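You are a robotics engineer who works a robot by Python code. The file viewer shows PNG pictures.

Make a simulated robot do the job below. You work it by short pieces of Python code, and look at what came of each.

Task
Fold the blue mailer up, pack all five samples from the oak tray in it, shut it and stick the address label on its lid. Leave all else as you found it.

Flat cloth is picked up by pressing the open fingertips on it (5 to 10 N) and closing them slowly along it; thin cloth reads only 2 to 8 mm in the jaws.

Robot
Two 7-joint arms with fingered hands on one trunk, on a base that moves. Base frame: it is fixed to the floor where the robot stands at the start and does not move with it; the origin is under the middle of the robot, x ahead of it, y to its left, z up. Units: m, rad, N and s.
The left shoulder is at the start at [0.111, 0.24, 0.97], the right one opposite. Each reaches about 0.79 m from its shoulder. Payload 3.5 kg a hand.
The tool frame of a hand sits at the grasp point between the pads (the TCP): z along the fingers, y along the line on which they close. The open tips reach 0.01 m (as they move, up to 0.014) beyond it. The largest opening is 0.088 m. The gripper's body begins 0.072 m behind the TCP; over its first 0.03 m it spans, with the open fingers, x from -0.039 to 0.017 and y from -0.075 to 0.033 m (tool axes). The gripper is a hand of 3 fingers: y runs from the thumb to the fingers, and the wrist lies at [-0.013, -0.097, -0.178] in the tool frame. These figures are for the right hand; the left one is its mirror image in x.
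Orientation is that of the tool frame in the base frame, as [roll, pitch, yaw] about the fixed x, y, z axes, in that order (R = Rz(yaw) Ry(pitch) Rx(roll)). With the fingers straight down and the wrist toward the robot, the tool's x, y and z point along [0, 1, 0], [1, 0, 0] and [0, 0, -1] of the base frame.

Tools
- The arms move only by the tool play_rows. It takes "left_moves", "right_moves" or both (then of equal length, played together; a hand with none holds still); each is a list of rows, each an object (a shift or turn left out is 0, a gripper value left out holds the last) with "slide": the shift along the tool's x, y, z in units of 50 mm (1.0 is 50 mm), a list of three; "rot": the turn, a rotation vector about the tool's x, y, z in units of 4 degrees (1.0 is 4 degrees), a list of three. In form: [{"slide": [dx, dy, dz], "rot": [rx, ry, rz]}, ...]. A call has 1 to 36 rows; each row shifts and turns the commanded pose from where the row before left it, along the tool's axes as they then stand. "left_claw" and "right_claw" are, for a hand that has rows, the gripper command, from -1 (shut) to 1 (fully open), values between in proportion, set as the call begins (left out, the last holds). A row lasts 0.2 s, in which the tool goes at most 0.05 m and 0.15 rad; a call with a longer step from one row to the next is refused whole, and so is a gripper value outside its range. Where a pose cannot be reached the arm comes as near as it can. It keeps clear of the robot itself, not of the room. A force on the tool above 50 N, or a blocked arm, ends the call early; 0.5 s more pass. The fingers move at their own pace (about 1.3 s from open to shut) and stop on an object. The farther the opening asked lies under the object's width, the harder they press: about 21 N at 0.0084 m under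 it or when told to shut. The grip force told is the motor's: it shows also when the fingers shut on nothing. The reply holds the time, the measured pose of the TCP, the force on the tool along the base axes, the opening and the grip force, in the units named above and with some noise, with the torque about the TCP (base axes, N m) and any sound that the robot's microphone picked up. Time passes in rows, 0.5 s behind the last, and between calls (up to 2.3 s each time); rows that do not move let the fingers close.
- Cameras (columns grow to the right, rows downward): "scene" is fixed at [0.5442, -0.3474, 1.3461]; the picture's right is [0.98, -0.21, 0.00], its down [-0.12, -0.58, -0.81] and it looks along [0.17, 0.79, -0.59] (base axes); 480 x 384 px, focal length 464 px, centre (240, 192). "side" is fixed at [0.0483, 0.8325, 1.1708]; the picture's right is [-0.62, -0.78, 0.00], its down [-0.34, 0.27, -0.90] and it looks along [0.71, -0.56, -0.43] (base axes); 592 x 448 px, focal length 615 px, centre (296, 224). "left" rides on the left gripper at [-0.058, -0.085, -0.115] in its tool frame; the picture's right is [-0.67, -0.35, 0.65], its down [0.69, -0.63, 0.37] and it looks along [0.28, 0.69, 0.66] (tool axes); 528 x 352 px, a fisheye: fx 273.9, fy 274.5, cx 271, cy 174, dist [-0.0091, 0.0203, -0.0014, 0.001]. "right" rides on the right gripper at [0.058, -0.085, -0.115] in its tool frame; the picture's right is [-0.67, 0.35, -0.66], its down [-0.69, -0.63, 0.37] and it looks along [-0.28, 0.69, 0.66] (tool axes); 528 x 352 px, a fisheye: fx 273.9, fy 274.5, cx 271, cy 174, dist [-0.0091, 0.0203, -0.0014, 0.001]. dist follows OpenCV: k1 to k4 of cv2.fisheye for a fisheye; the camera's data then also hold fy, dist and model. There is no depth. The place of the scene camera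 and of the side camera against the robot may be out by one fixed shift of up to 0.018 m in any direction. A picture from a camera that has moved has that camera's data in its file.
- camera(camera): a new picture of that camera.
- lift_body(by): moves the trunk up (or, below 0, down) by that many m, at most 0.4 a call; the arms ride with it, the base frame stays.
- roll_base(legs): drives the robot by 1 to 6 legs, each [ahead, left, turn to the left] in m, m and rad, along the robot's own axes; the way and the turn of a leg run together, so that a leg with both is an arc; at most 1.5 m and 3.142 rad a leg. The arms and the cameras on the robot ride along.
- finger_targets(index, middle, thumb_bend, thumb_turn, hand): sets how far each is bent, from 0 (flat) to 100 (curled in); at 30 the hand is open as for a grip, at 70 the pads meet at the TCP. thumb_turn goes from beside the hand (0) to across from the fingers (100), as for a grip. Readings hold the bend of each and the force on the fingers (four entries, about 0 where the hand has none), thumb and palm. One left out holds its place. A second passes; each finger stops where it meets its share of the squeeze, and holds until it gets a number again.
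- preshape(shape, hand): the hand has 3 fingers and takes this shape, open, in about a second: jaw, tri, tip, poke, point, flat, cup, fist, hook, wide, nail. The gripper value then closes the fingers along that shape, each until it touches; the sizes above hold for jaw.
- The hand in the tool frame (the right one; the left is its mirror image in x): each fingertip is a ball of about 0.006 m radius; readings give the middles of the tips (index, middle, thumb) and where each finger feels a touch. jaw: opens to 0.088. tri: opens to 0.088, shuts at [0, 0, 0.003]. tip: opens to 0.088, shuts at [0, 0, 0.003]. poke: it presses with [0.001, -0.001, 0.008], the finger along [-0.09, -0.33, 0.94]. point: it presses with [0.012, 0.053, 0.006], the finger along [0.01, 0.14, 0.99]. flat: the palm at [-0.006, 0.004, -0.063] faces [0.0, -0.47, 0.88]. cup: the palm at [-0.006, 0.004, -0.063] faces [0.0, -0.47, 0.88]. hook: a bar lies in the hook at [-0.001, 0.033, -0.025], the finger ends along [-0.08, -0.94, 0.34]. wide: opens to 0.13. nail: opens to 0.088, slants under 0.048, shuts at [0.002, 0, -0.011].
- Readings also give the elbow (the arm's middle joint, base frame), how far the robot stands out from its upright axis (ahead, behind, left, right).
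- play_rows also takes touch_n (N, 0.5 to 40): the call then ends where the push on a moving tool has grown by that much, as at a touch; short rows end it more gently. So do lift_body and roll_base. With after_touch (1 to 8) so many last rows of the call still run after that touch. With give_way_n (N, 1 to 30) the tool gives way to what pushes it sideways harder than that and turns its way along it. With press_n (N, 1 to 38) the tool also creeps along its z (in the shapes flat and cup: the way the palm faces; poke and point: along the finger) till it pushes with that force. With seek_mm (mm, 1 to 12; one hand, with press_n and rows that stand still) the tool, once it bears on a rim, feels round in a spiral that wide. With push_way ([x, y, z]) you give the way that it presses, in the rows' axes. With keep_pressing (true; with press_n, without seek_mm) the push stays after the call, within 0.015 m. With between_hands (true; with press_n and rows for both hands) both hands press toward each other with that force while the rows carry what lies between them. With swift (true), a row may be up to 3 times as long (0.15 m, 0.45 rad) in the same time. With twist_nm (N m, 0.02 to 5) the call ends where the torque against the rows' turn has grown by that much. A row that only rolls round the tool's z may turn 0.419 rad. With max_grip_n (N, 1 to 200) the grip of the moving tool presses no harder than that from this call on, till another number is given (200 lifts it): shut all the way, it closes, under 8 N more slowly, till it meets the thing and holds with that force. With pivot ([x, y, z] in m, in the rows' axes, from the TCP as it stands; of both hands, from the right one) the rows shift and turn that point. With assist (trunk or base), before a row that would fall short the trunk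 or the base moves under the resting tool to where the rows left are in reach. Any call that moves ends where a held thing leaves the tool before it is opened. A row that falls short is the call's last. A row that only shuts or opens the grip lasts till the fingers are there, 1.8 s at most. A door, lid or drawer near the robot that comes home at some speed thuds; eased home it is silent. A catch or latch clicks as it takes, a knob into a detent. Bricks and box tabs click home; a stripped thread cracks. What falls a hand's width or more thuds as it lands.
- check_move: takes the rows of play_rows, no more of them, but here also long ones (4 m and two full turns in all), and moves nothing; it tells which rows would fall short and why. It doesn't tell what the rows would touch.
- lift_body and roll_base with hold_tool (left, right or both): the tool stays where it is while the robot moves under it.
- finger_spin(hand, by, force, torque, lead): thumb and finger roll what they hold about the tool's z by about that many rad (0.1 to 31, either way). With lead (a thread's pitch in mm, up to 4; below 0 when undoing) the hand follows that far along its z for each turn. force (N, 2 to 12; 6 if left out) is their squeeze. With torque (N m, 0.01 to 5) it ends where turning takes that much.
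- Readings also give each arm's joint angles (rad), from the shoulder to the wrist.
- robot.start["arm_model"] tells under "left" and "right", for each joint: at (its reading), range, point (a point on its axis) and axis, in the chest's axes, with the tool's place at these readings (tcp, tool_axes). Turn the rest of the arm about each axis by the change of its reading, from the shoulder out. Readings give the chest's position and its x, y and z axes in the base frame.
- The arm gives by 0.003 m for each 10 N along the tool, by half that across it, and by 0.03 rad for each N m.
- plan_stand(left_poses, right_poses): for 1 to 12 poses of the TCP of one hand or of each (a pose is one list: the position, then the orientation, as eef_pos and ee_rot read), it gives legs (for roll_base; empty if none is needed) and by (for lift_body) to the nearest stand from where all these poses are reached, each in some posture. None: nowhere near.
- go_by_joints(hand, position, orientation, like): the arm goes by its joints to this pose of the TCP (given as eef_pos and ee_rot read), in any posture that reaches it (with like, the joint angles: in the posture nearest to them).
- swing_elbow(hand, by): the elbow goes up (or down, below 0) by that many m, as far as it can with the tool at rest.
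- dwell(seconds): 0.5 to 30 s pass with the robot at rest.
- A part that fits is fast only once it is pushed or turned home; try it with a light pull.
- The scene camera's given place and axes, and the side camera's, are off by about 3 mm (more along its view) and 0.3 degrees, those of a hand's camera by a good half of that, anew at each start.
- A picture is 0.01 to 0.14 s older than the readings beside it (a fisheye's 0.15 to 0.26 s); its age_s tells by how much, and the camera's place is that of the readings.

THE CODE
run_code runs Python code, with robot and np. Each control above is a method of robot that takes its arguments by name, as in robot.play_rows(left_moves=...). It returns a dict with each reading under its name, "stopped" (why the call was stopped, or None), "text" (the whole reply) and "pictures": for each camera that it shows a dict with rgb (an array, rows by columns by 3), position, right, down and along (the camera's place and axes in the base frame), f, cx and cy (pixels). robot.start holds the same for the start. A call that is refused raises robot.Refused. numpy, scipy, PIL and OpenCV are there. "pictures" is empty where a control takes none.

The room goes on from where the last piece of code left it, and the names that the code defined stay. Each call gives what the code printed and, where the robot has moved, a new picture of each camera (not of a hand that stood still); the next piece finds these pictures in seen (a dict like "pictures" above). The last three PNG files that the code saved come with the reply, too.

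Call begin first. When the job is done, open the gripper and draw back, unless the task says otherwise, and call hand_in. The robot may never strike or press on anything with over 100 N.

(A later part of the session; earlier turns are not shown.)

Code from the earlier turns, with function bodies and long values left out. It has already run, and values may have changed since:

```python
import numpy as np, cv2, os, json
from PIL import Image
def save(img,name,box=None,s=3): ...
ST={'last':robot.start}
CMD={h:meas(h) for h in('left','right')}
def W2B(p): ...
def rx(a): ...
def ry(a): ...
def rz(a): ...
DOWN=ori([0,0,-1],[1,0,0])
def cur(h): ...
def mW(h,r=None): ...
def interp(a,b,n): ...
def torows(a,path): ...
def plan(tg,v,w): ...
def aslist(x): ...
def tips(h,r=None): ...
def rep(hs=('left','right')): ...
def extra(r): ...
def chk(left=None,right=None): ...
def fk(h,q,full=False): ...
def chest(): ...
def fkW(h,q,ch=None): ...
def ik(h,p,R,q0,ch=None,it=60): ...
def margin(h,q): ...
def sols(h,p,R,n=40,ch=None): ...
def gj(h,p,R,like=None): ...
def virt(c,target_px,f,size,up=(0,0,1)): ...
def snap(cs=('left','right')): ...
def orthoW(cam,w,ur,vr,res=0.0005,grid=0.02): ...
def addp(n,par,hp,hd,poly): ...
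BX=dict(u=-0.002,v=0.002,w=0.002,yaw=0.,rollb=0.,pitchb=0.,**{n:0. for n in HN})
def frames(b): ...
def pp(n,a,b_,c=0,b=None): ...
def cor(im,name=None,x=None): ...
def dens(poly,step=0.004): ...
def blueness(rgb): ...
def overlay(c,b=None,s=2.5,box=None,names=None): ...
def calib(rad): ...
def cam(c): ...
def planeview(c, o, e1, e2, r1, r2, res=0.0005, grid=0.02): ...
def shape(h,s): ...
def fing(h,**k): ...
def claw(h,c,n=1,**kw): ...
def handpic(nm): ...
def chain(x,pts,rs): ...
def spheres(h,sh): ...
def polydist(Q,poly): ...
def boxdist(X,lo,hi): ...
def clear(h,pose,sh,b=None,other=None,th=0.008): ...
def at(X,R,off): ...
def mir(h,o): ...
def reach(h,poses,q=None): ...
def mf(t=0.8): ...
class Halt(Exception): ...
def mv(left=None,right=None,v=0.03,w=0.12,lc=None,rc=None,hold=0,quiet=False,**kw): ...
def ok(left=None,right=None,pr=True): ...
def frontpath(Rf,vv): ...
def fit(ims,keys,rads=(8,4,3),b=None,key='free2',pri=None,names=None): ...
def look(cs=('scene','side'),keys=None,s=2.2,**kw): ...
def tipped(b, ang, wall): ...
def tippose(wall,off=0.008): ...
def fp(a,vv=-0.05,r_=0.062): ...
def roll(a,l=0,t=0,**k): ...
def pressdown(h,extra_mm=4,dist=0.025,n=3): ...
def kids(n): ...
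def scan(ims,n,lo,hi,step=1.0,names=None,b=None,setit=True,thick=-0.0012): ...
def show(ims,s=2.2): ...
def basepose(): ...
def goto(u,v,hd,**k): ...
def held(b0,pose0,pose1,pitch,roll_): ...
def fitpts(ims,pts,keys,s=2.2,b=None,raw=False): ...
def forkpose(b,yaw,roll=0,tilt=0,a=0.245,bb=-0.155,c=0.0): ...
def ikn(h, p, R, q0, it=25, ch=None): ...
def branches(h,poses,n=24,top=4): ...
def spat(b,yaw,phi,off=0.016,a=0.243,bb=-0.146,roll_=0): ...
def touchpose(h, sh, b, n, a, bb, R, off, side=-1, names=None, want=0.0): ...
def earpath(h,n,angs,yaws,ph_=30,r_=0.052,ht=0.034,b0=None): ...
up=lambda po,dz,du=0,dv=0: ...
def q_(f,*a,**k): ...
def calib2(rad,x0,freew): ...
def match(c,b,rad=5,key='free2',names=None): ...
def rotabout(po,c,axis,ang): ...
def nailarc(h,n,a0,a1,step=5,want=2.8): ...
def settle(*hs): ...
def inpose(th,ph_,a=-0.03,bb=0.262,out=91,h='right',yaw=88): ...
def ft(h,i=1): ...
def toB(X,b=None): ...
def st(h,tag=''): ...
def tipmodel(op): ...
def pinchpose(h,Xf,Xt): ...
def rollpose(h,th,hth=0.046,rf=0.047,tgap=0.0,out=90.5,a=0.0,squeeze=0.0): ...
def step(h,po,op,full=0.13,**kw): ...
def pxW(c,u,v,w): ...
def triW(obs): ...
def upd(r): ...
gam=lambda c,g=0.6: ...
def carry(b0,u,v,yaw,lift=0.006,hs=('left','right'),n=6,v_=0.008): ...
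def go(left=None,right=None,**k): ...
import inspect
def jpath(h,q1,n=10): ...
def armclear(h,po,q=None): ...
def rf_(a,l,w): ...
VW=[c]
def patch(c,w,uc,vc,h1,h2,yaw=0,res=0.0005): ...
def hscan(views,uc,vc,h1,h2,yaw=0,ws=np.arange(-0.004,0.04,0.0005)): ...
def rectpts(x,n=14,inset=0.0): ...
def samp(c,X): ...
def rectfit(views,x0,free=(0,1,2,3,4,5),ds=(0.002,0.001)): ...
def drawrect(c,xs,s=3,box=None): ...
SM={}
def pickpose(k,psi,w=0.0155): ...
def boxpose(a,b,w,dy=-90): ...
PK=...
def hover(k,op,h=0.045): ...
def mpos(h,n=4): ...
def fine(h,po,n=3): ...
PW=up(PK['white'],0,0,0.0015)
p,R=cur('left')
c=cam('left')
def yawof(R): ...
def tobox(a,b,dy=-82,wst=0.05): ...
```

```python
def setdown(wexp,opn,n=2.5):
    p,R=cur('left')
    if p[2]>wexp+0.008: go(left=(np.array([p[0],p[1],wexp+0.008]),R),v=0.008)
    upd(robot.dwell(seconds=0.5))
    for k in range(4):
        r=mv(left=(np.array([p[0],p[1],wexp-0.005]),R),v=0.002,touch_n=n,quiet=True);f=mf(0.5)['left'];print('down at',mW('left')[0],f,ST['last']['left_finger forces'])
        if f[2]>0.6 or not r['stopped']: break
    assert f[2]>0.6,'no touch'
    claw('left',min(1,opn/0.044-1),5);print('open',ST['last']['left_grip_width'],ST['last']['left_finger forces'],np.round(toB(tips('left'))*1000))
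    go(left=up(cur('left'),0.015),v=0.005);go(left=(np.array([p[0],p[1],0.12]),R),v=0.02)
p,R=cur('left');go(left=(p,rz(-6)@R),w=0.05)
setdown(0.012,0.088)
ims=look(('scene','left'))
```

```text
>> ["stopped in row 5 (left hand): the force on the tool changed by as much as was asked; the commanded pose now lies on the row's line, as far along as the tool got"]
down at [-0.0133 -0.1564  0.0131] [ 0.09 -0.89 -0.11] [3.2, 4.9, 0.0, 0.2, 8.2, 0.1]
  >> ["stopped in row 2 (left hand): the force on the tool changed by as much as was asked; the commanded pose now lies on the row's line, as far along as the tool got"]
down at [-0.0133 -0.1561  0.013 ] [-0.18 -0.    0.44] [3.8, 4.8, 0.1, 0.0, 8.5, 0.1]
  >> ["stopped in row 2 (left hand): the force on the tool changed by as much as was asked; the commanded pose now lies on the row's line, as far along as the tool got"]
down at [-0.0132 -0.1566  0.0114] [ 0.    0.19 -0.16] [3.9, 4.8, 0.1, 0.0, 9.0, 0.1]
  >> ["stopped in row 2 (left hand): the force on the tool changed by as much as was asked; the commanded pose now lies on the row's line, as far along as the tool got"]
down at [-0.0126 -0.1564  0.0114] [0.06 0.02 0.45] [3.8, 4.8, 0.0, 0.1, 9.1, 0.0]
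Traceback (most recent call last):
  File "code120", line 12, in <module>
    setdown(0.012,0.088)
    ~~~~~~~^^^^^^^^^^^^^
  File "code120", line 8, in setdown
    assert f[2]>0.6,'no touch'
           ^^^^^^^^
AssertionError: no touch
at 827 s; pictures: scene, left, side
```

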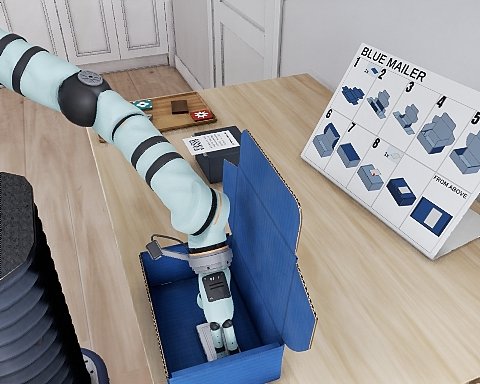

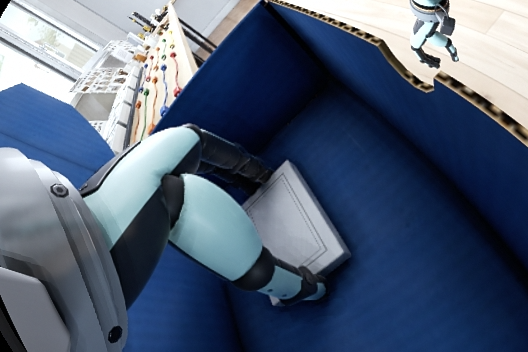

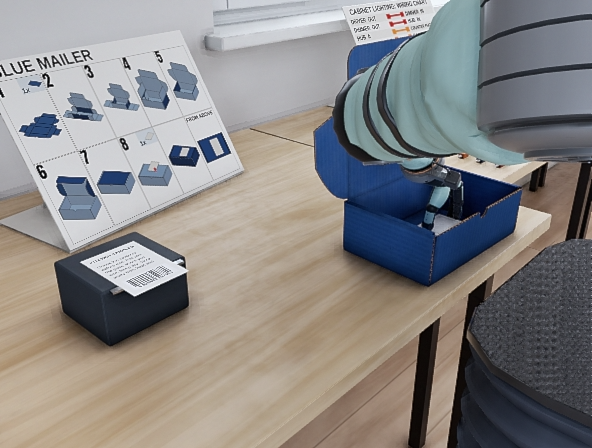

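```python
def stepdown(h,fz=1.5,nmax=10,d=0.001):
    for k in range(nmax):
        go(**{h:up(cur(h),-d)},v=0.002);f=mf(0.5)[h]
        if f[2]>fz: print('touch at',mW(h)[0],f,ST['last'][h+'_finger forces']);return True
    print('no touch',mW(h)[0],f);return False
def setdown(wexp,opn):
    p,R=cur('left')
    if p[2]>wexp+0.004: go(left=(np.array([p[0],p[1],wexp+0.004]),R),v=0.005)
    assert stepdown('left')
    claw('left',min(1,opn/0.044-1),5);print('open',ST['last']['left_grip_width'],ST['last']['left_finger forces'],np.round(toB(tips('left'))*1000).tolist())
    go(left=up(cur('left'),0.015),v=0.005);go(left=(np.array([p[0],p[1],0.12]),R),v=0.02)
setdown(0.012,0.088)
ims=look(('scene','left'))
```

```text
touch at [-0.0129 -0.1561  0.0113] [ 1.02 -0.85  2.24] [4.1, 5.5, 0.0, 0.0, 10.4, 0.1]
open 0.0882 [0.0, 0.1, 0.0, 0.0, 0.1, 0.1] [[0.0, -86.0, 9.0], [15.0, -86.0, 8.0], [2.0, 14.0, 7.0]]
at 833 s; pictures: scene, left, side, a.png, b.png
```

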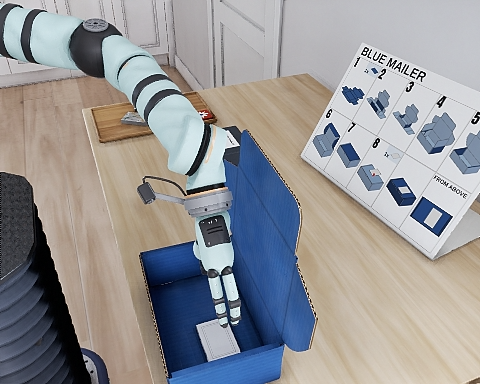

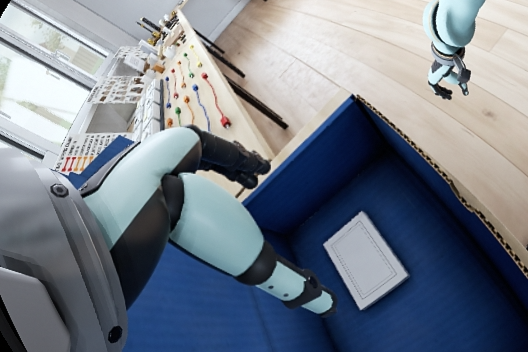

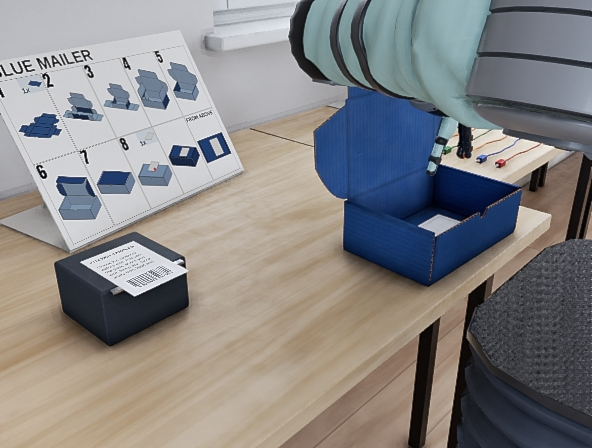

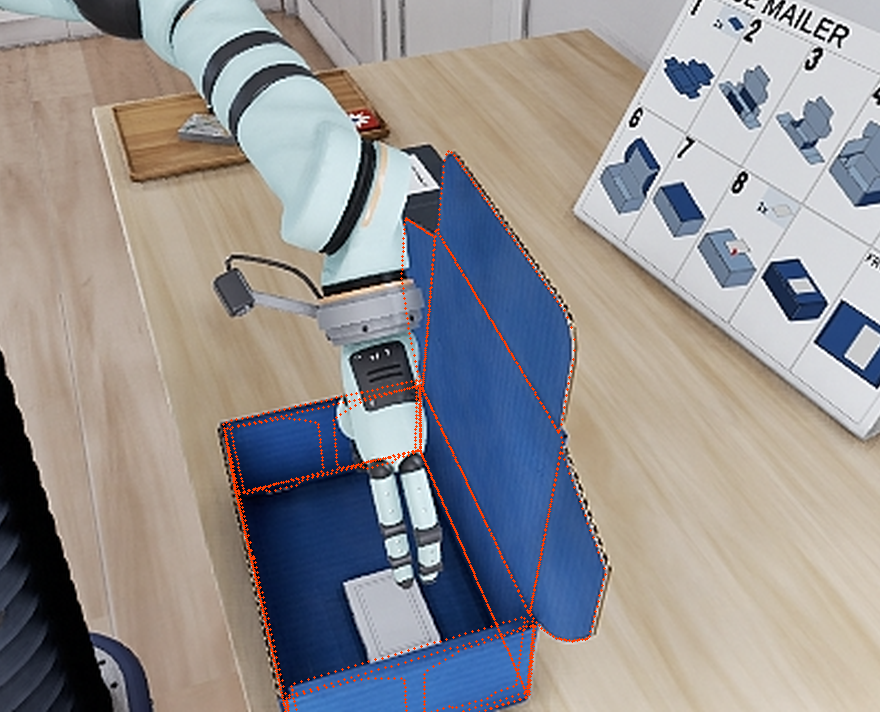

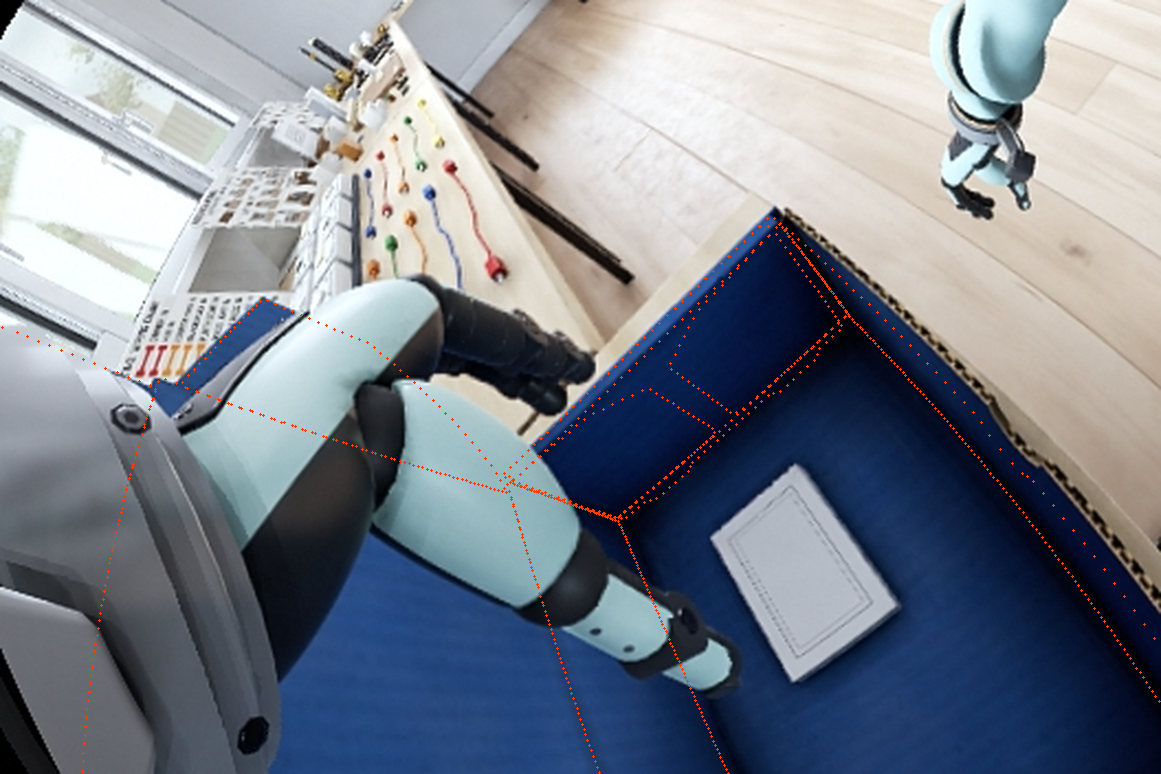

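```python
def totray():
    go(left=[(np.array([-0.03,0.10,0.125]),rz(-60)@DOWN),(np.array([-0.025,0.30,0.12]),rz(-25)@DOWN),(np.array([0.0,0.50,0.12]),rz(10)@DOWN)],v=0.04,w=0.14)
def pickpose(k,psi,w=0.0153):
    x=SM[k];R=rz(psi)@DOWN@rx(-1.0);return (np.array([x[0],x[1],w])-0.001*R[:,0],R)
def grab(k,force=10):
    po=PK[k];fine('left',up(po,0.016),1);T=tips('left');x=SM[k];y=po[1][:,1]
    print('tips along the grip, from the middle',np.round((T-np.r_[x[:2],0])@y*1000,1),'height',np.round(T[:,2],4))
    go(left=up(po,0.004),v=0.004);f=mf(0.5)['left'];print(mW('left')[0],f,ST['last']['left_finger forces']);assert f[2]<1.5
    assert stepdown('left',0.9,9);go(left=up(cur('left'),0.0018),v=0.002,hold=1);print(np.round(tips('left')[:,2],4),mf(0.5)['left'])
    claw('left',-1,7,max_grip_n=force);print('width',ST['last']['left_grip_width'],ST['last']['left_finger forces'],np.round(tips('left')[:,2],4),mf(0.5)['left'])
    go(left=up(cur('left'),0.012),v=0.003,hold=2);print('lifted',ST['last']['left_grip_width'],ST['last']['left_finger forces'],mf(1)['left'])
    c=cam('left');save(c['rgb'],'b.png',(200,120,420,340),4)
PK.update(marble=pickpose('marble',SM['marble'][2]+90),brown=pickpose('brown',SM['brown'][2]),teal=pickpose('teal',SM['teal'][2]))
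totray();c,x=hover('marble',0.068)
assert np.linalg.norm(x[:2]-SM['marble'][:2])<0.003
grab('marble',12)
```

```text
marble model [  0.0189   0.6197 -33.8619] refit [  0.0188   0.6209 -32.8041] width 0.0669 [0.0202 0.6159 0.0623]
tips along the grip, from the middle [ 42.6  42.4 -38.2] height [0.0287 0.0278 0.0272]
[0.0205 0.6224 0.0196] [0.48 0.24 0.28] [0.0, 0.0, 0.0, 0.1, 0.0, 0.0]
touch at [0.022  0.6232 0.0155] [-0.33  0.09  1.28] [0.0, 0.5, 0.0, 0.1, 0.8, 0.0]
[0.0153 0.0144 0.0142] [ 0.08 -0.    0.2 ]
width 0.0432 [7.7, 4.8, 0.0, 0.0, 11.7, 0.0] [0.0137 0.0131 0.0133] [0.58 0.68 0.03]
lifted 0.043 [7.5, 4.6, 0.0, 0.0, 12.0, 0.1] [-0.05 -0.06 -0.84]
at 854 s; pictures: scene, left, side, a.png, b.png
```

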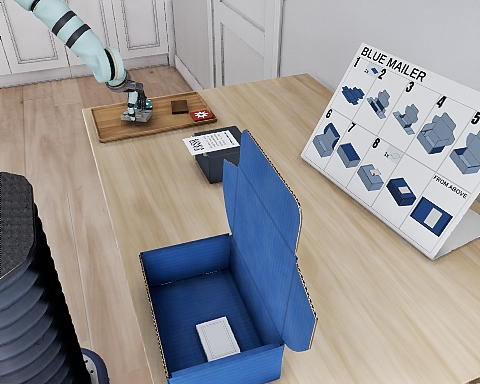

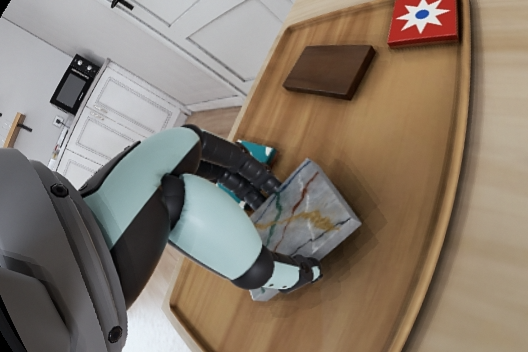

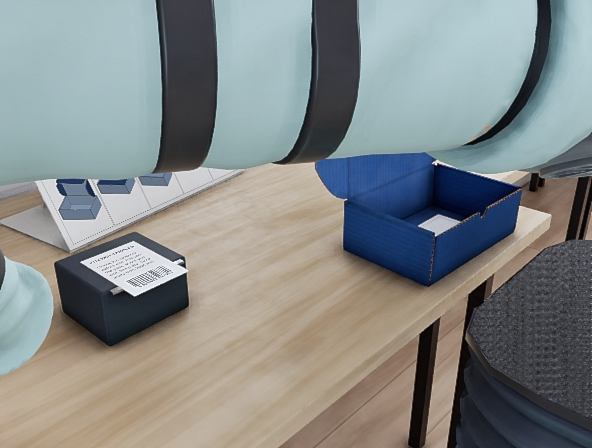

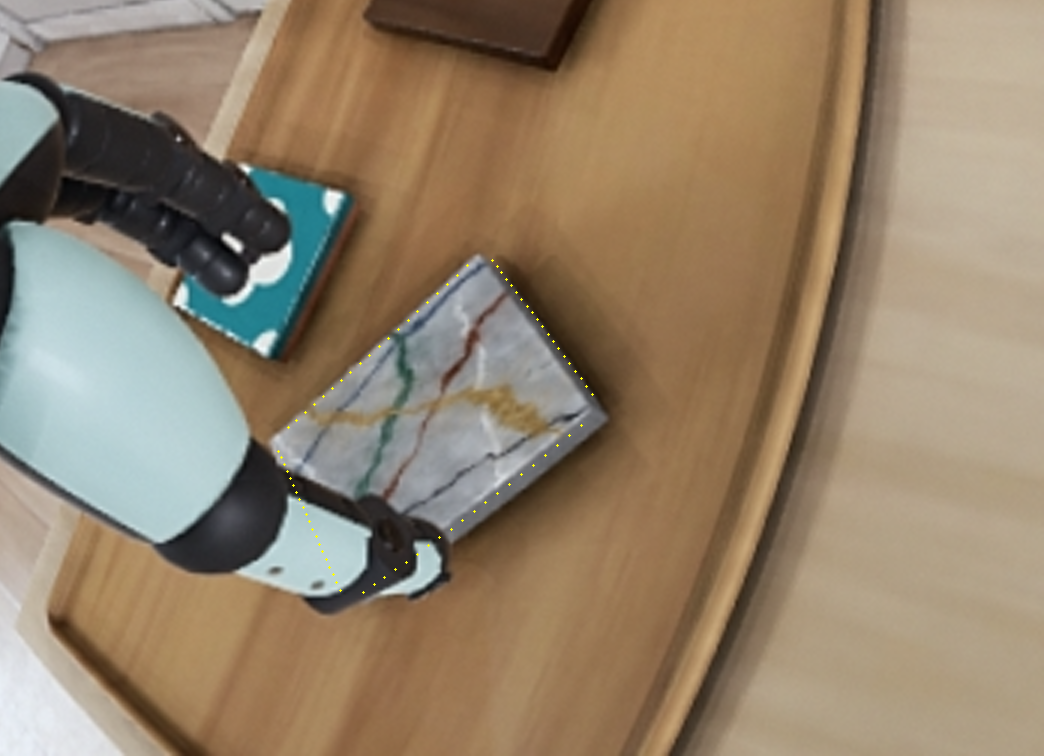

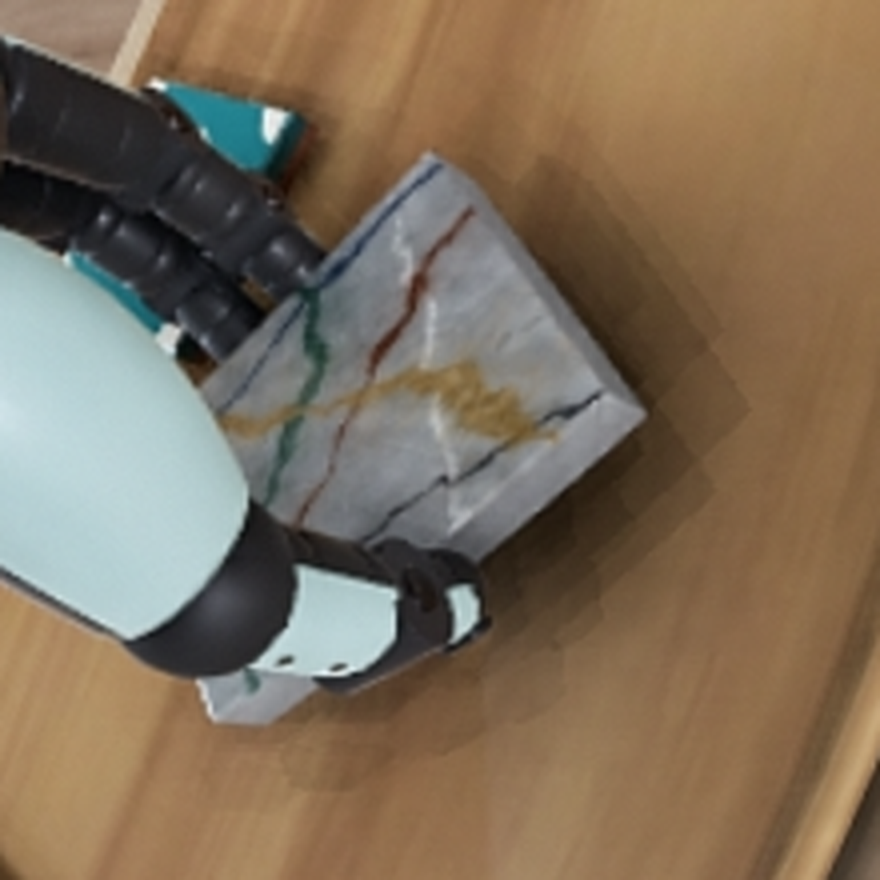

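```python
tobox(0.003,0.049,dy=-87,wst=0.035)
setdown(0.0125,0.058)
ims=look(('scene','left'))
totray();c,x=hover('brown',0.068);os_=__import__('os');os_.replace('a.png','c.png');show(ims)
```

```text
above box, width 0.0433
[-0.0091 -0.0664  0.0351] [-0.09 -0.23 -1.27] 0.0428
touch at [-0.0097 -0.0668  0.0134] [ 0.11 -0.67  3.2 ] [7.8, 4.6, 0.0, 0.0, 11.7, 0.0]
open 0.0583 [0.0, 0.1, 0.0, 0.0, 0.0, 0.0] [[-1.0, 19.0, 8.0], [14.0, 18.0, 9.0], [1.0, 89.0, 8.0]]
brown model [  0.1495   0.6552 -10.9934] refit [  0.1489   0.6541 -11.3335] width 0.0678 [0.1523 0.6551 0.0629]
at 883 s; pictures: scene, left, side, c.png, a.png, b.png
```

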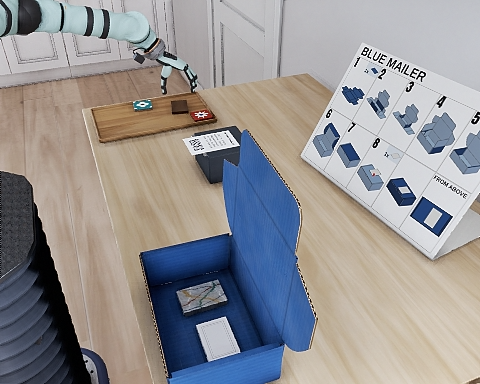

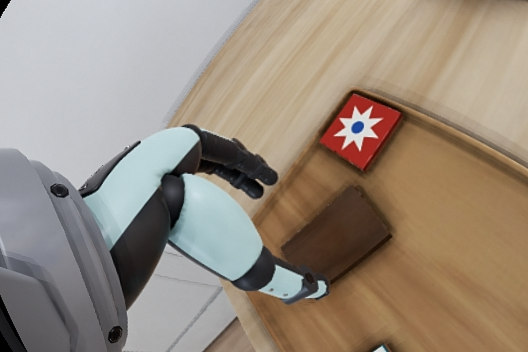

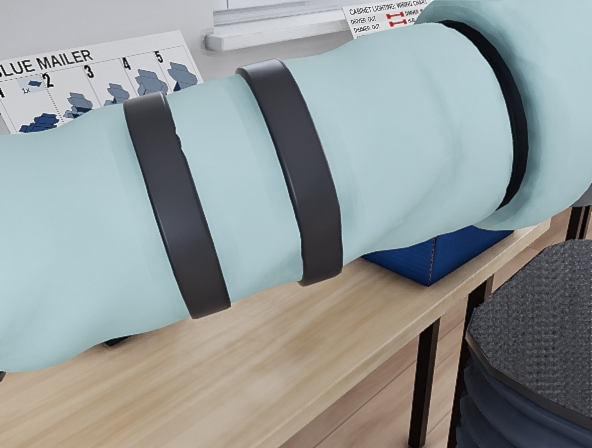

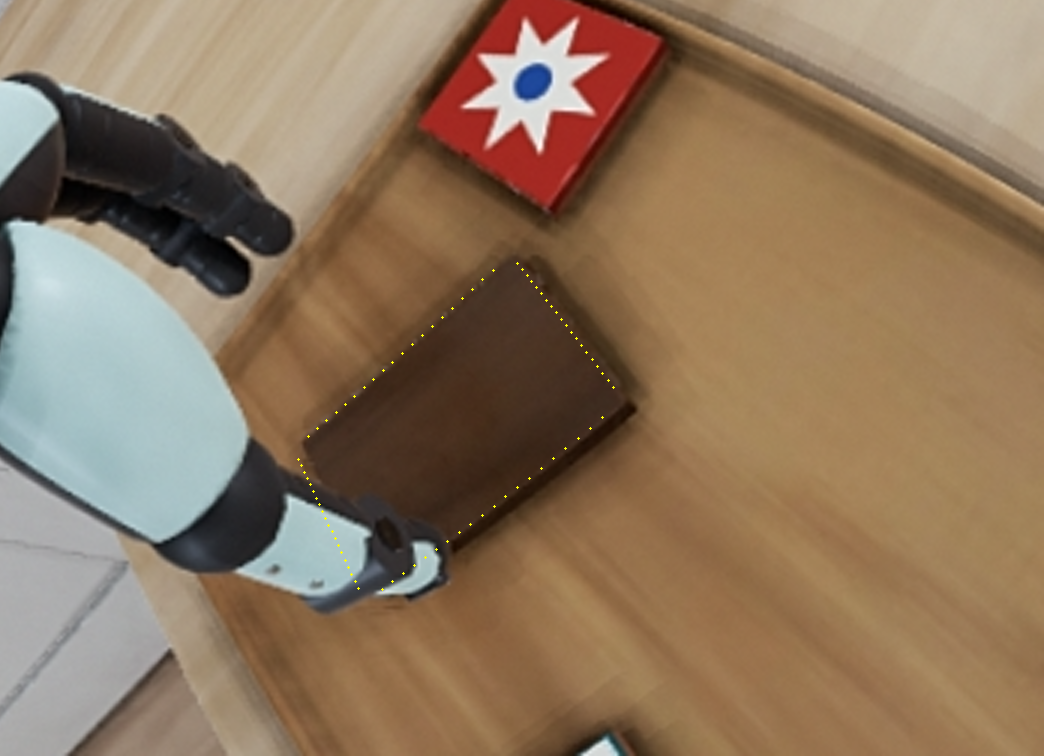

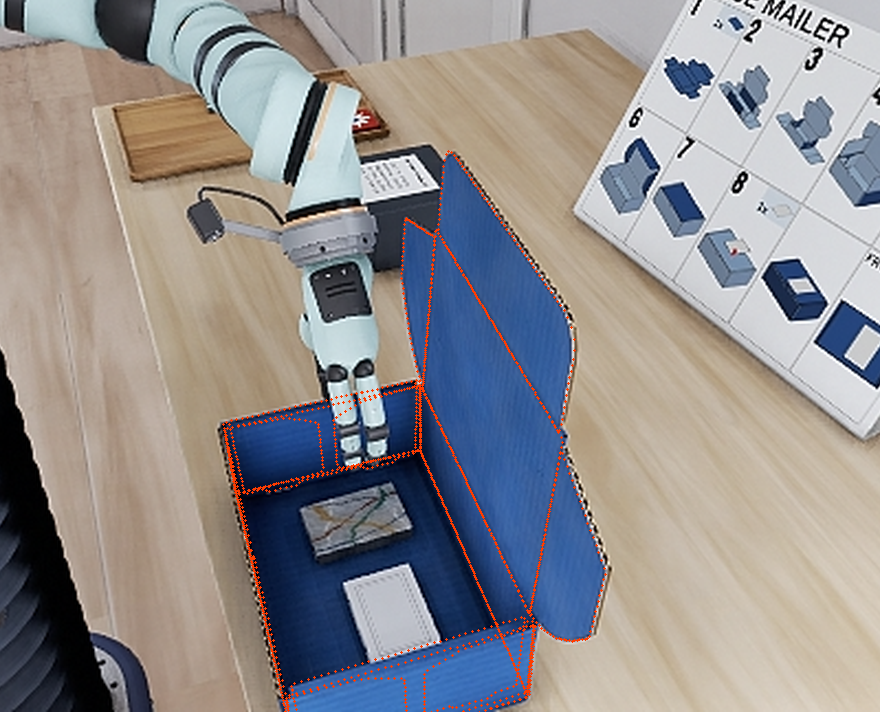

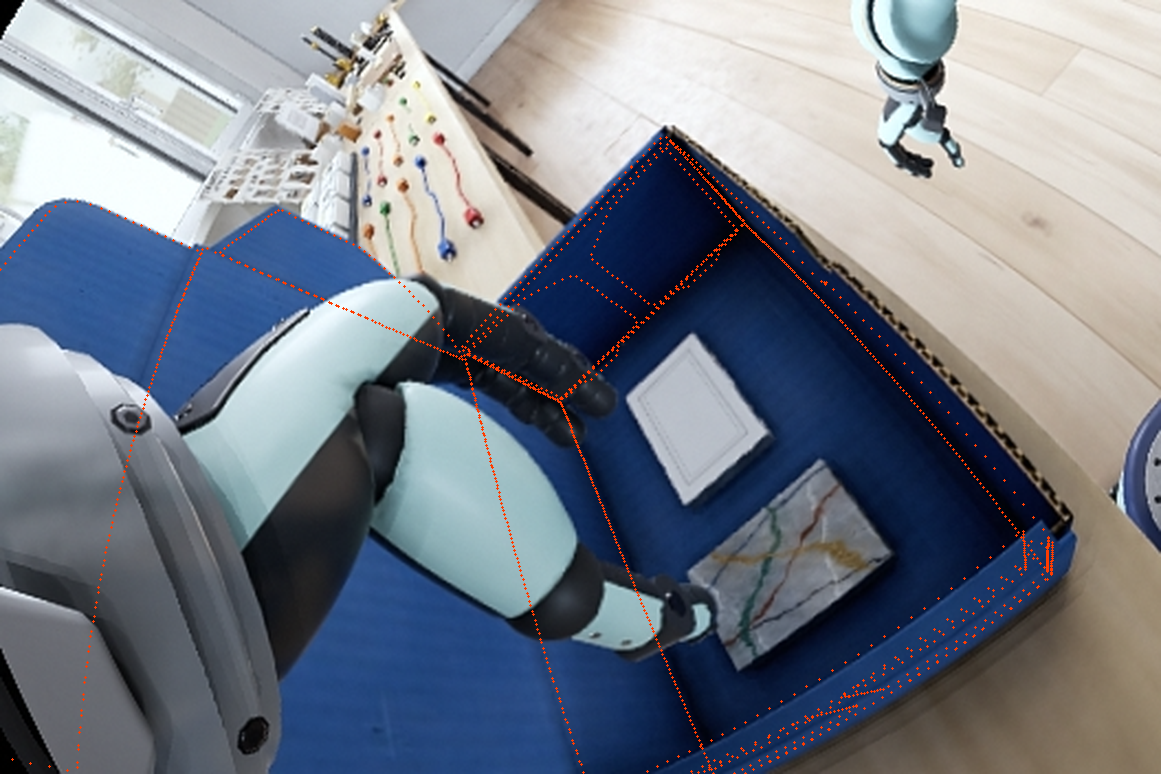

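```python
IB={}
IB['white']=rectfit(ims,[-0.014,-0.157,0,0.0503,0.0764,0.012],free=(0,1,2),ds=(0.003,0.0015));IB['marble']=rectfit(ims,[-0.010,-0.068,0,0.0756,0.0509,0.0135],free=(0,1,2),ds=(0.003,0.0015))
for k in IB: print(k,np.round(IB[k],4),np.round(toB(np.r_[IB[k][:2],0][None]),4))
SM['brown'][:2]=[0.148,0.6525];PK['brown']=pickpose('brown',SM['brown'][2])
grab('brown',10)
m=toB(np.r_[IB['marble'][:2],0][None])[0]
tobox(m[0],m[1],dy=-87,wst=0.04)
fine('left',cur('left'),1)
setdown(0.023,0.058)
ims=look(('scene','left'))
```

```text
white [-0.0098 -0.1564 -1.1489  0.0503  0.0764  0.012 ] [[ 0.0071 -0.0369 -0.002 ]]
marble [-0.0079 -0.0647 -0.2196  0.0756  0.0509  0.0135] [[ 0.0044  0.0548 -0.002 ]]
tips along the grip, from the middle [ 40.7  41.2 -39.1] height [0.0236 0.0257 0.0249]
[0.1472 0.6533 0.0171] [ 0.42 -0.38 -0.15] [0.0, 0.0, 0.0, 0.1, 0.1, 0.0]
touch at [0.1475 0.6529 0.0147] [-0.1  -0.88  2.19] [0.1, 0.8, 0.0, 0.0, 1.1, 0.0]
[0.0103 0.0127 0.0117] [-0.06 -0.29  0.41]
width 0.0424 [5.4, 3.7, 0.1, 0.0, 10.8, 0.0] [0.0127 0.0131 0.0121] [-0.46 -0.04  1.36]
lifted 0.0419 [5.8, 3.9, 0.0, 0.0, 9.8, 0.0] [ 0.13  0.12 -0.1 ]
Traceback (most recent call last):
  File "code124", line 7, in <module>
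    tobox(m[0],m[1],dy=-87,wst=0.04)
    ~~~~~^^^^^^^^^^^^^^^^^^^^^^^^^^^
  File "code119", line 8, in tobox
    assert not bad,bad
           ^^^^^^^
AssertionError: [(array([-0.01, -0.06,  0.09]), {'spL': ('thumb', 10.7), 'inL': ('thumb', 10.4)}), (array([-0.01, -0.06,  0.08]), {'spL': ('thumb', 8.4), 'inL': ('thumb', 6.9)}), (array([-0.01, -0.06,  0.07]), {'inL': ('thumb', 6.9)}), (array([-0.01, -0.06,  0.05]), {'inL': ('thumb', 6.9)}), (array([-0.01, -0.06,  0.04]), {'inL': ('thumb', 6.9)})]
at 896 s; pictures: scene, left, side, b.png
```

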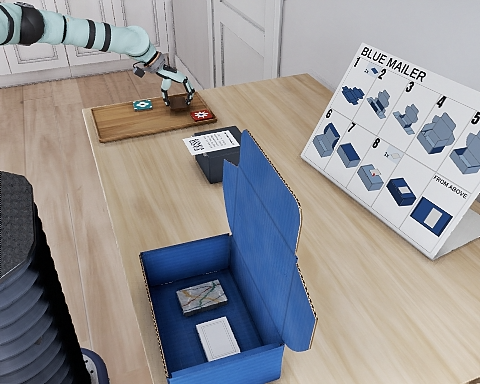

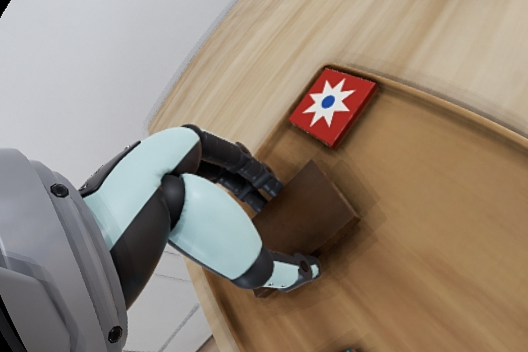

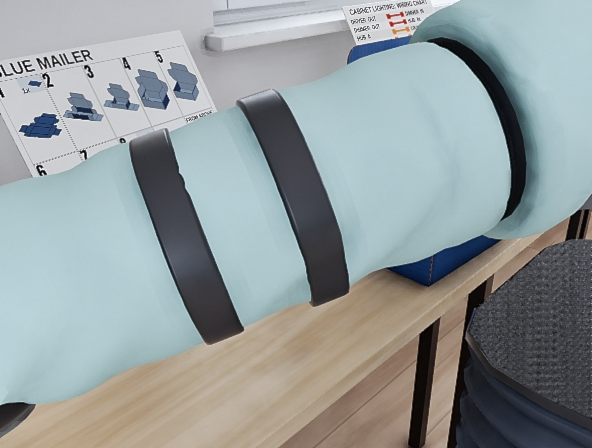

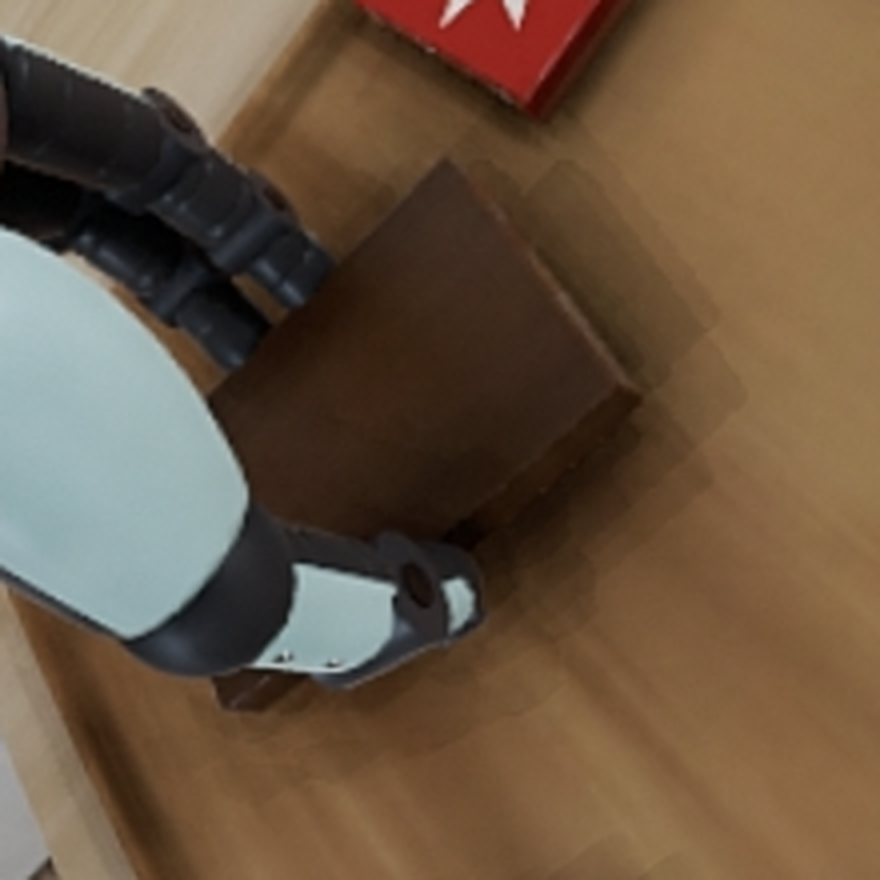

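```python
src=inspect.getsource(tobox).replace("q,0.7,th=0.012","q,0.35,th=0.010");exec(src)
tobox(0.002,0.050,dy=-87,wst=0.04)
print(toB(mW('left')[0][None]))
setdown(0.023,0.057)
ims=look(('scene','left'))
totray();c,x=hover('teal',0.07);os_.replace('a.png','c.png');show(ims)
```

```text
above box, width 0.0412
[-0.0125 -0.0657  0.0379] [ 0.46 -0.03  0.18] 0.0412
[[-0.0001  0.0537  0.0361]]
touch at [-0.0129 -0.0659  0.0236] [-0.09  0.66  4.06] [5.5, 3.7, 0.0, 0.0, 10.5, 0.0]
open 0.0575 [0.1, 0.0, 0.1, 0.0, 0.0, 0.0] [[-4.0, 18.0, 20.0], [10.0, 18.0, 19.0], [-3.0, 88.0, 20.0]]
teal model [ 0.0483  0.7004 -5.8413] refit [ 0.0478  0.7011 -5.7258] width 0.0698 [0.0463 0.7012 0.0574]
at 921 s; pictures: scene, left, side, c.png, a.png, b.png
```

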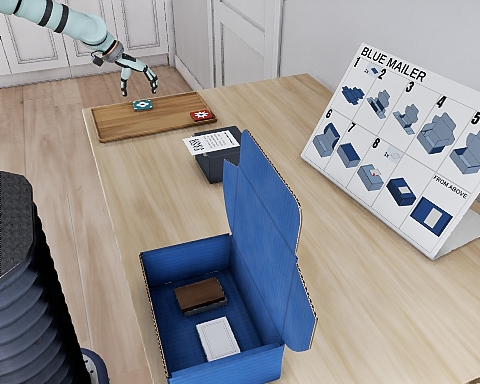

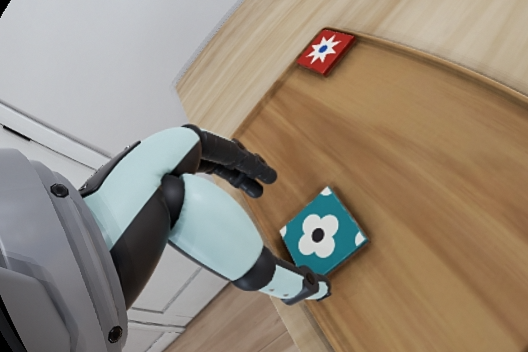

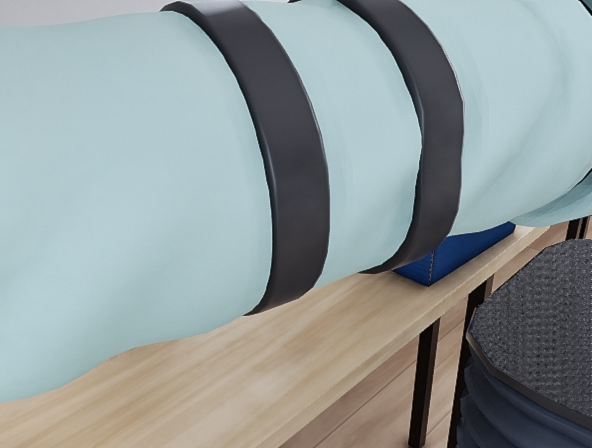

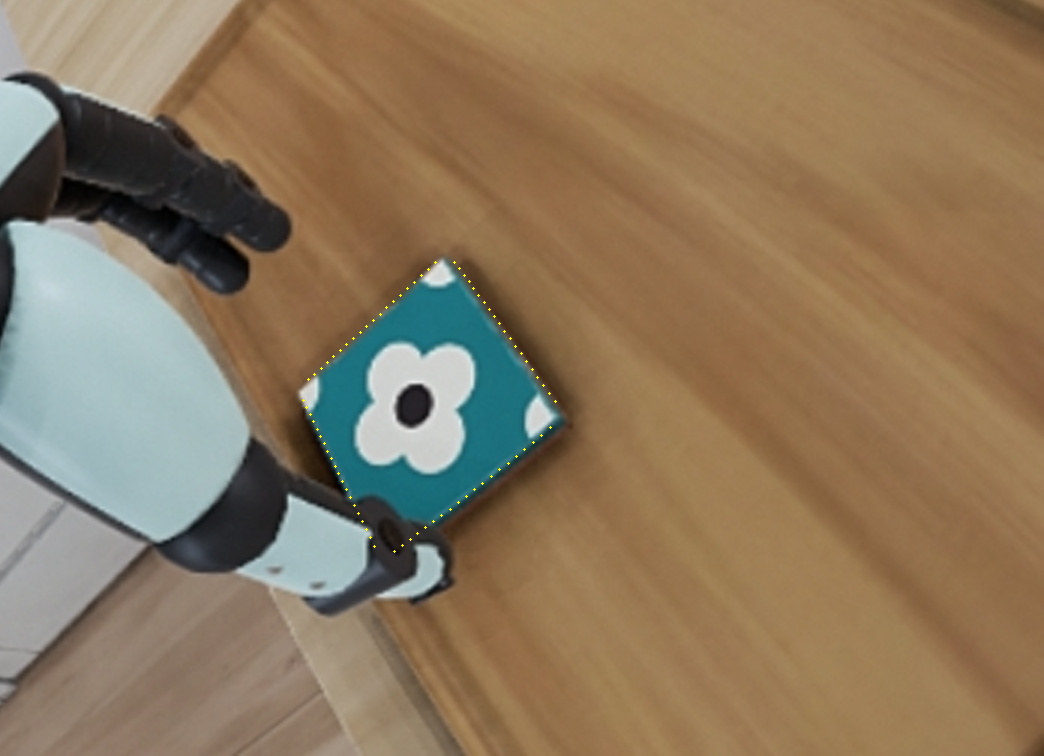

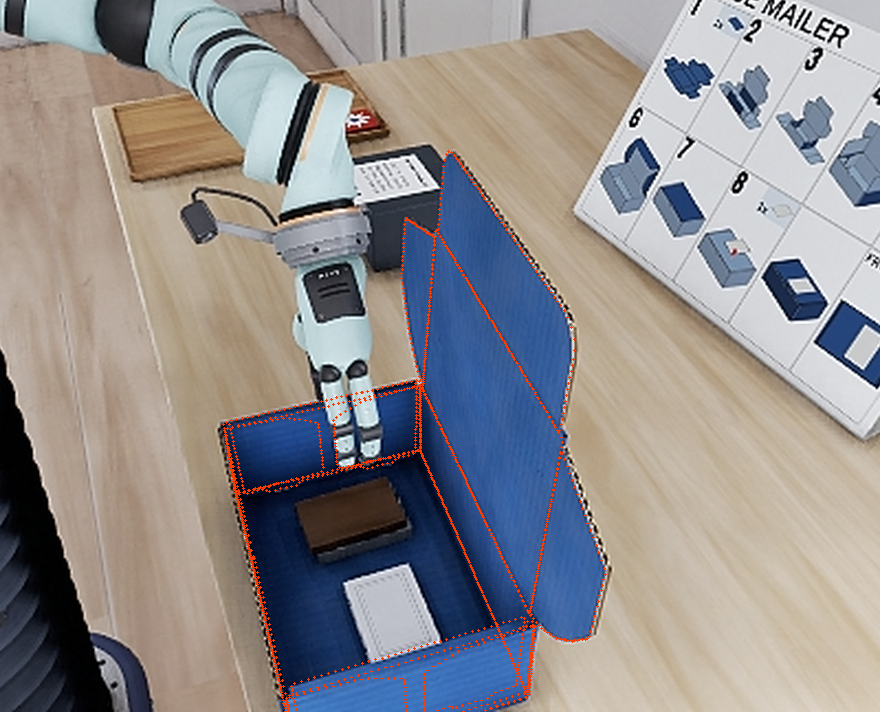

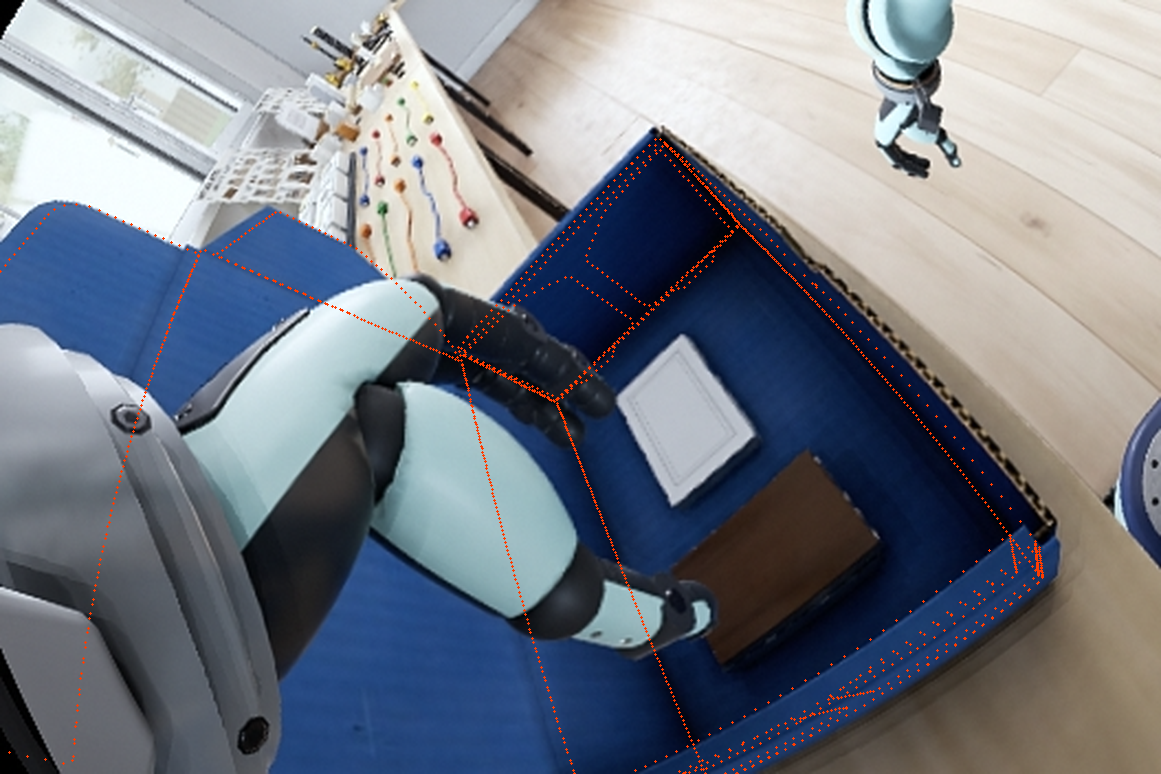

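```python
grab('teal',10)
assert 0.04<ST['last']['left_grip_width']<0.056
tobox(0.007,-0.038,dy=-86,wst=0.04)
print(toB(mW('left')[0][None]))
setdown(0.022,0.060)
ims=look(('scene','left'))
totray()
go(left=[(np.array([0.16,0.60,0.09]),rz(0)@DOWN)],v=0.04);upd(robot.dwell(seconds=0.6));c=cam('left')
SM['red']=rectfit([c,VW[4],VW[1]],[0.191,0.573,0,0.052,0.052,0.016],free=(0,1,2,5));print(SM['red'])
Image.fromarray(orthoW(c,0.0145,(0.12,0.25),(0.52,0.66),res=0.0002,grid=0.01)).save('c.png')
```

```text
tips along the grip, from the middle [ 41.9  41.3 -41.3] height [0.0262 0.0272 0.0269]
[0.0497 0.6987 0.0183] [-0.01  0.27 -0.41] [0.1, 0.0, 0.1, 0.0, 0.0, 0.1]
touch at [0.0504 0.6991 0.0146] [-0.05 -0.16  1.27] [0.0, 1.3, 0.1, 0.0, 0.4, 0.1]
[0.0129 0.0138 0.0136] [-0.16  0.08  0.07]
width 0.047 [5.3, 4.3, 0.0, 0.0, 9.4, 0.0] [0.0136 0.0135 0.0133] [ 0.49 -0.09  0.03]
lifted 0.047 [5.2, 4.3, 0.0, 0.1, 9.5, 0.0] [ 0.05 -0.06 -0.53]
above box, width 0.046
[-0.0139 -0.1564  0.041 ] [-0.1   0.02 -0.42] 0.046
[[ 0.0029 -0.0372  0.0392]]
touch at [-0.0123 -0.1579  0.0221] [0.59 0.37 1.75] [5.3, 4.5, 0.0, 0.0, 10.1, 0.1]
open 0.0608 [0.0, 0.0, 0.1, 0.0, 0.2, 0.0] [[2.0, -74.0, 16.0], [16.0, -73.0, 16.0], [3.0, -0.0, 17.0]]
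[0.1899 0.5742 1.7277 0.052  0.052  0.0179]
at 964 s; pictures: scene, left, side, a.png, b.png, c.png
```

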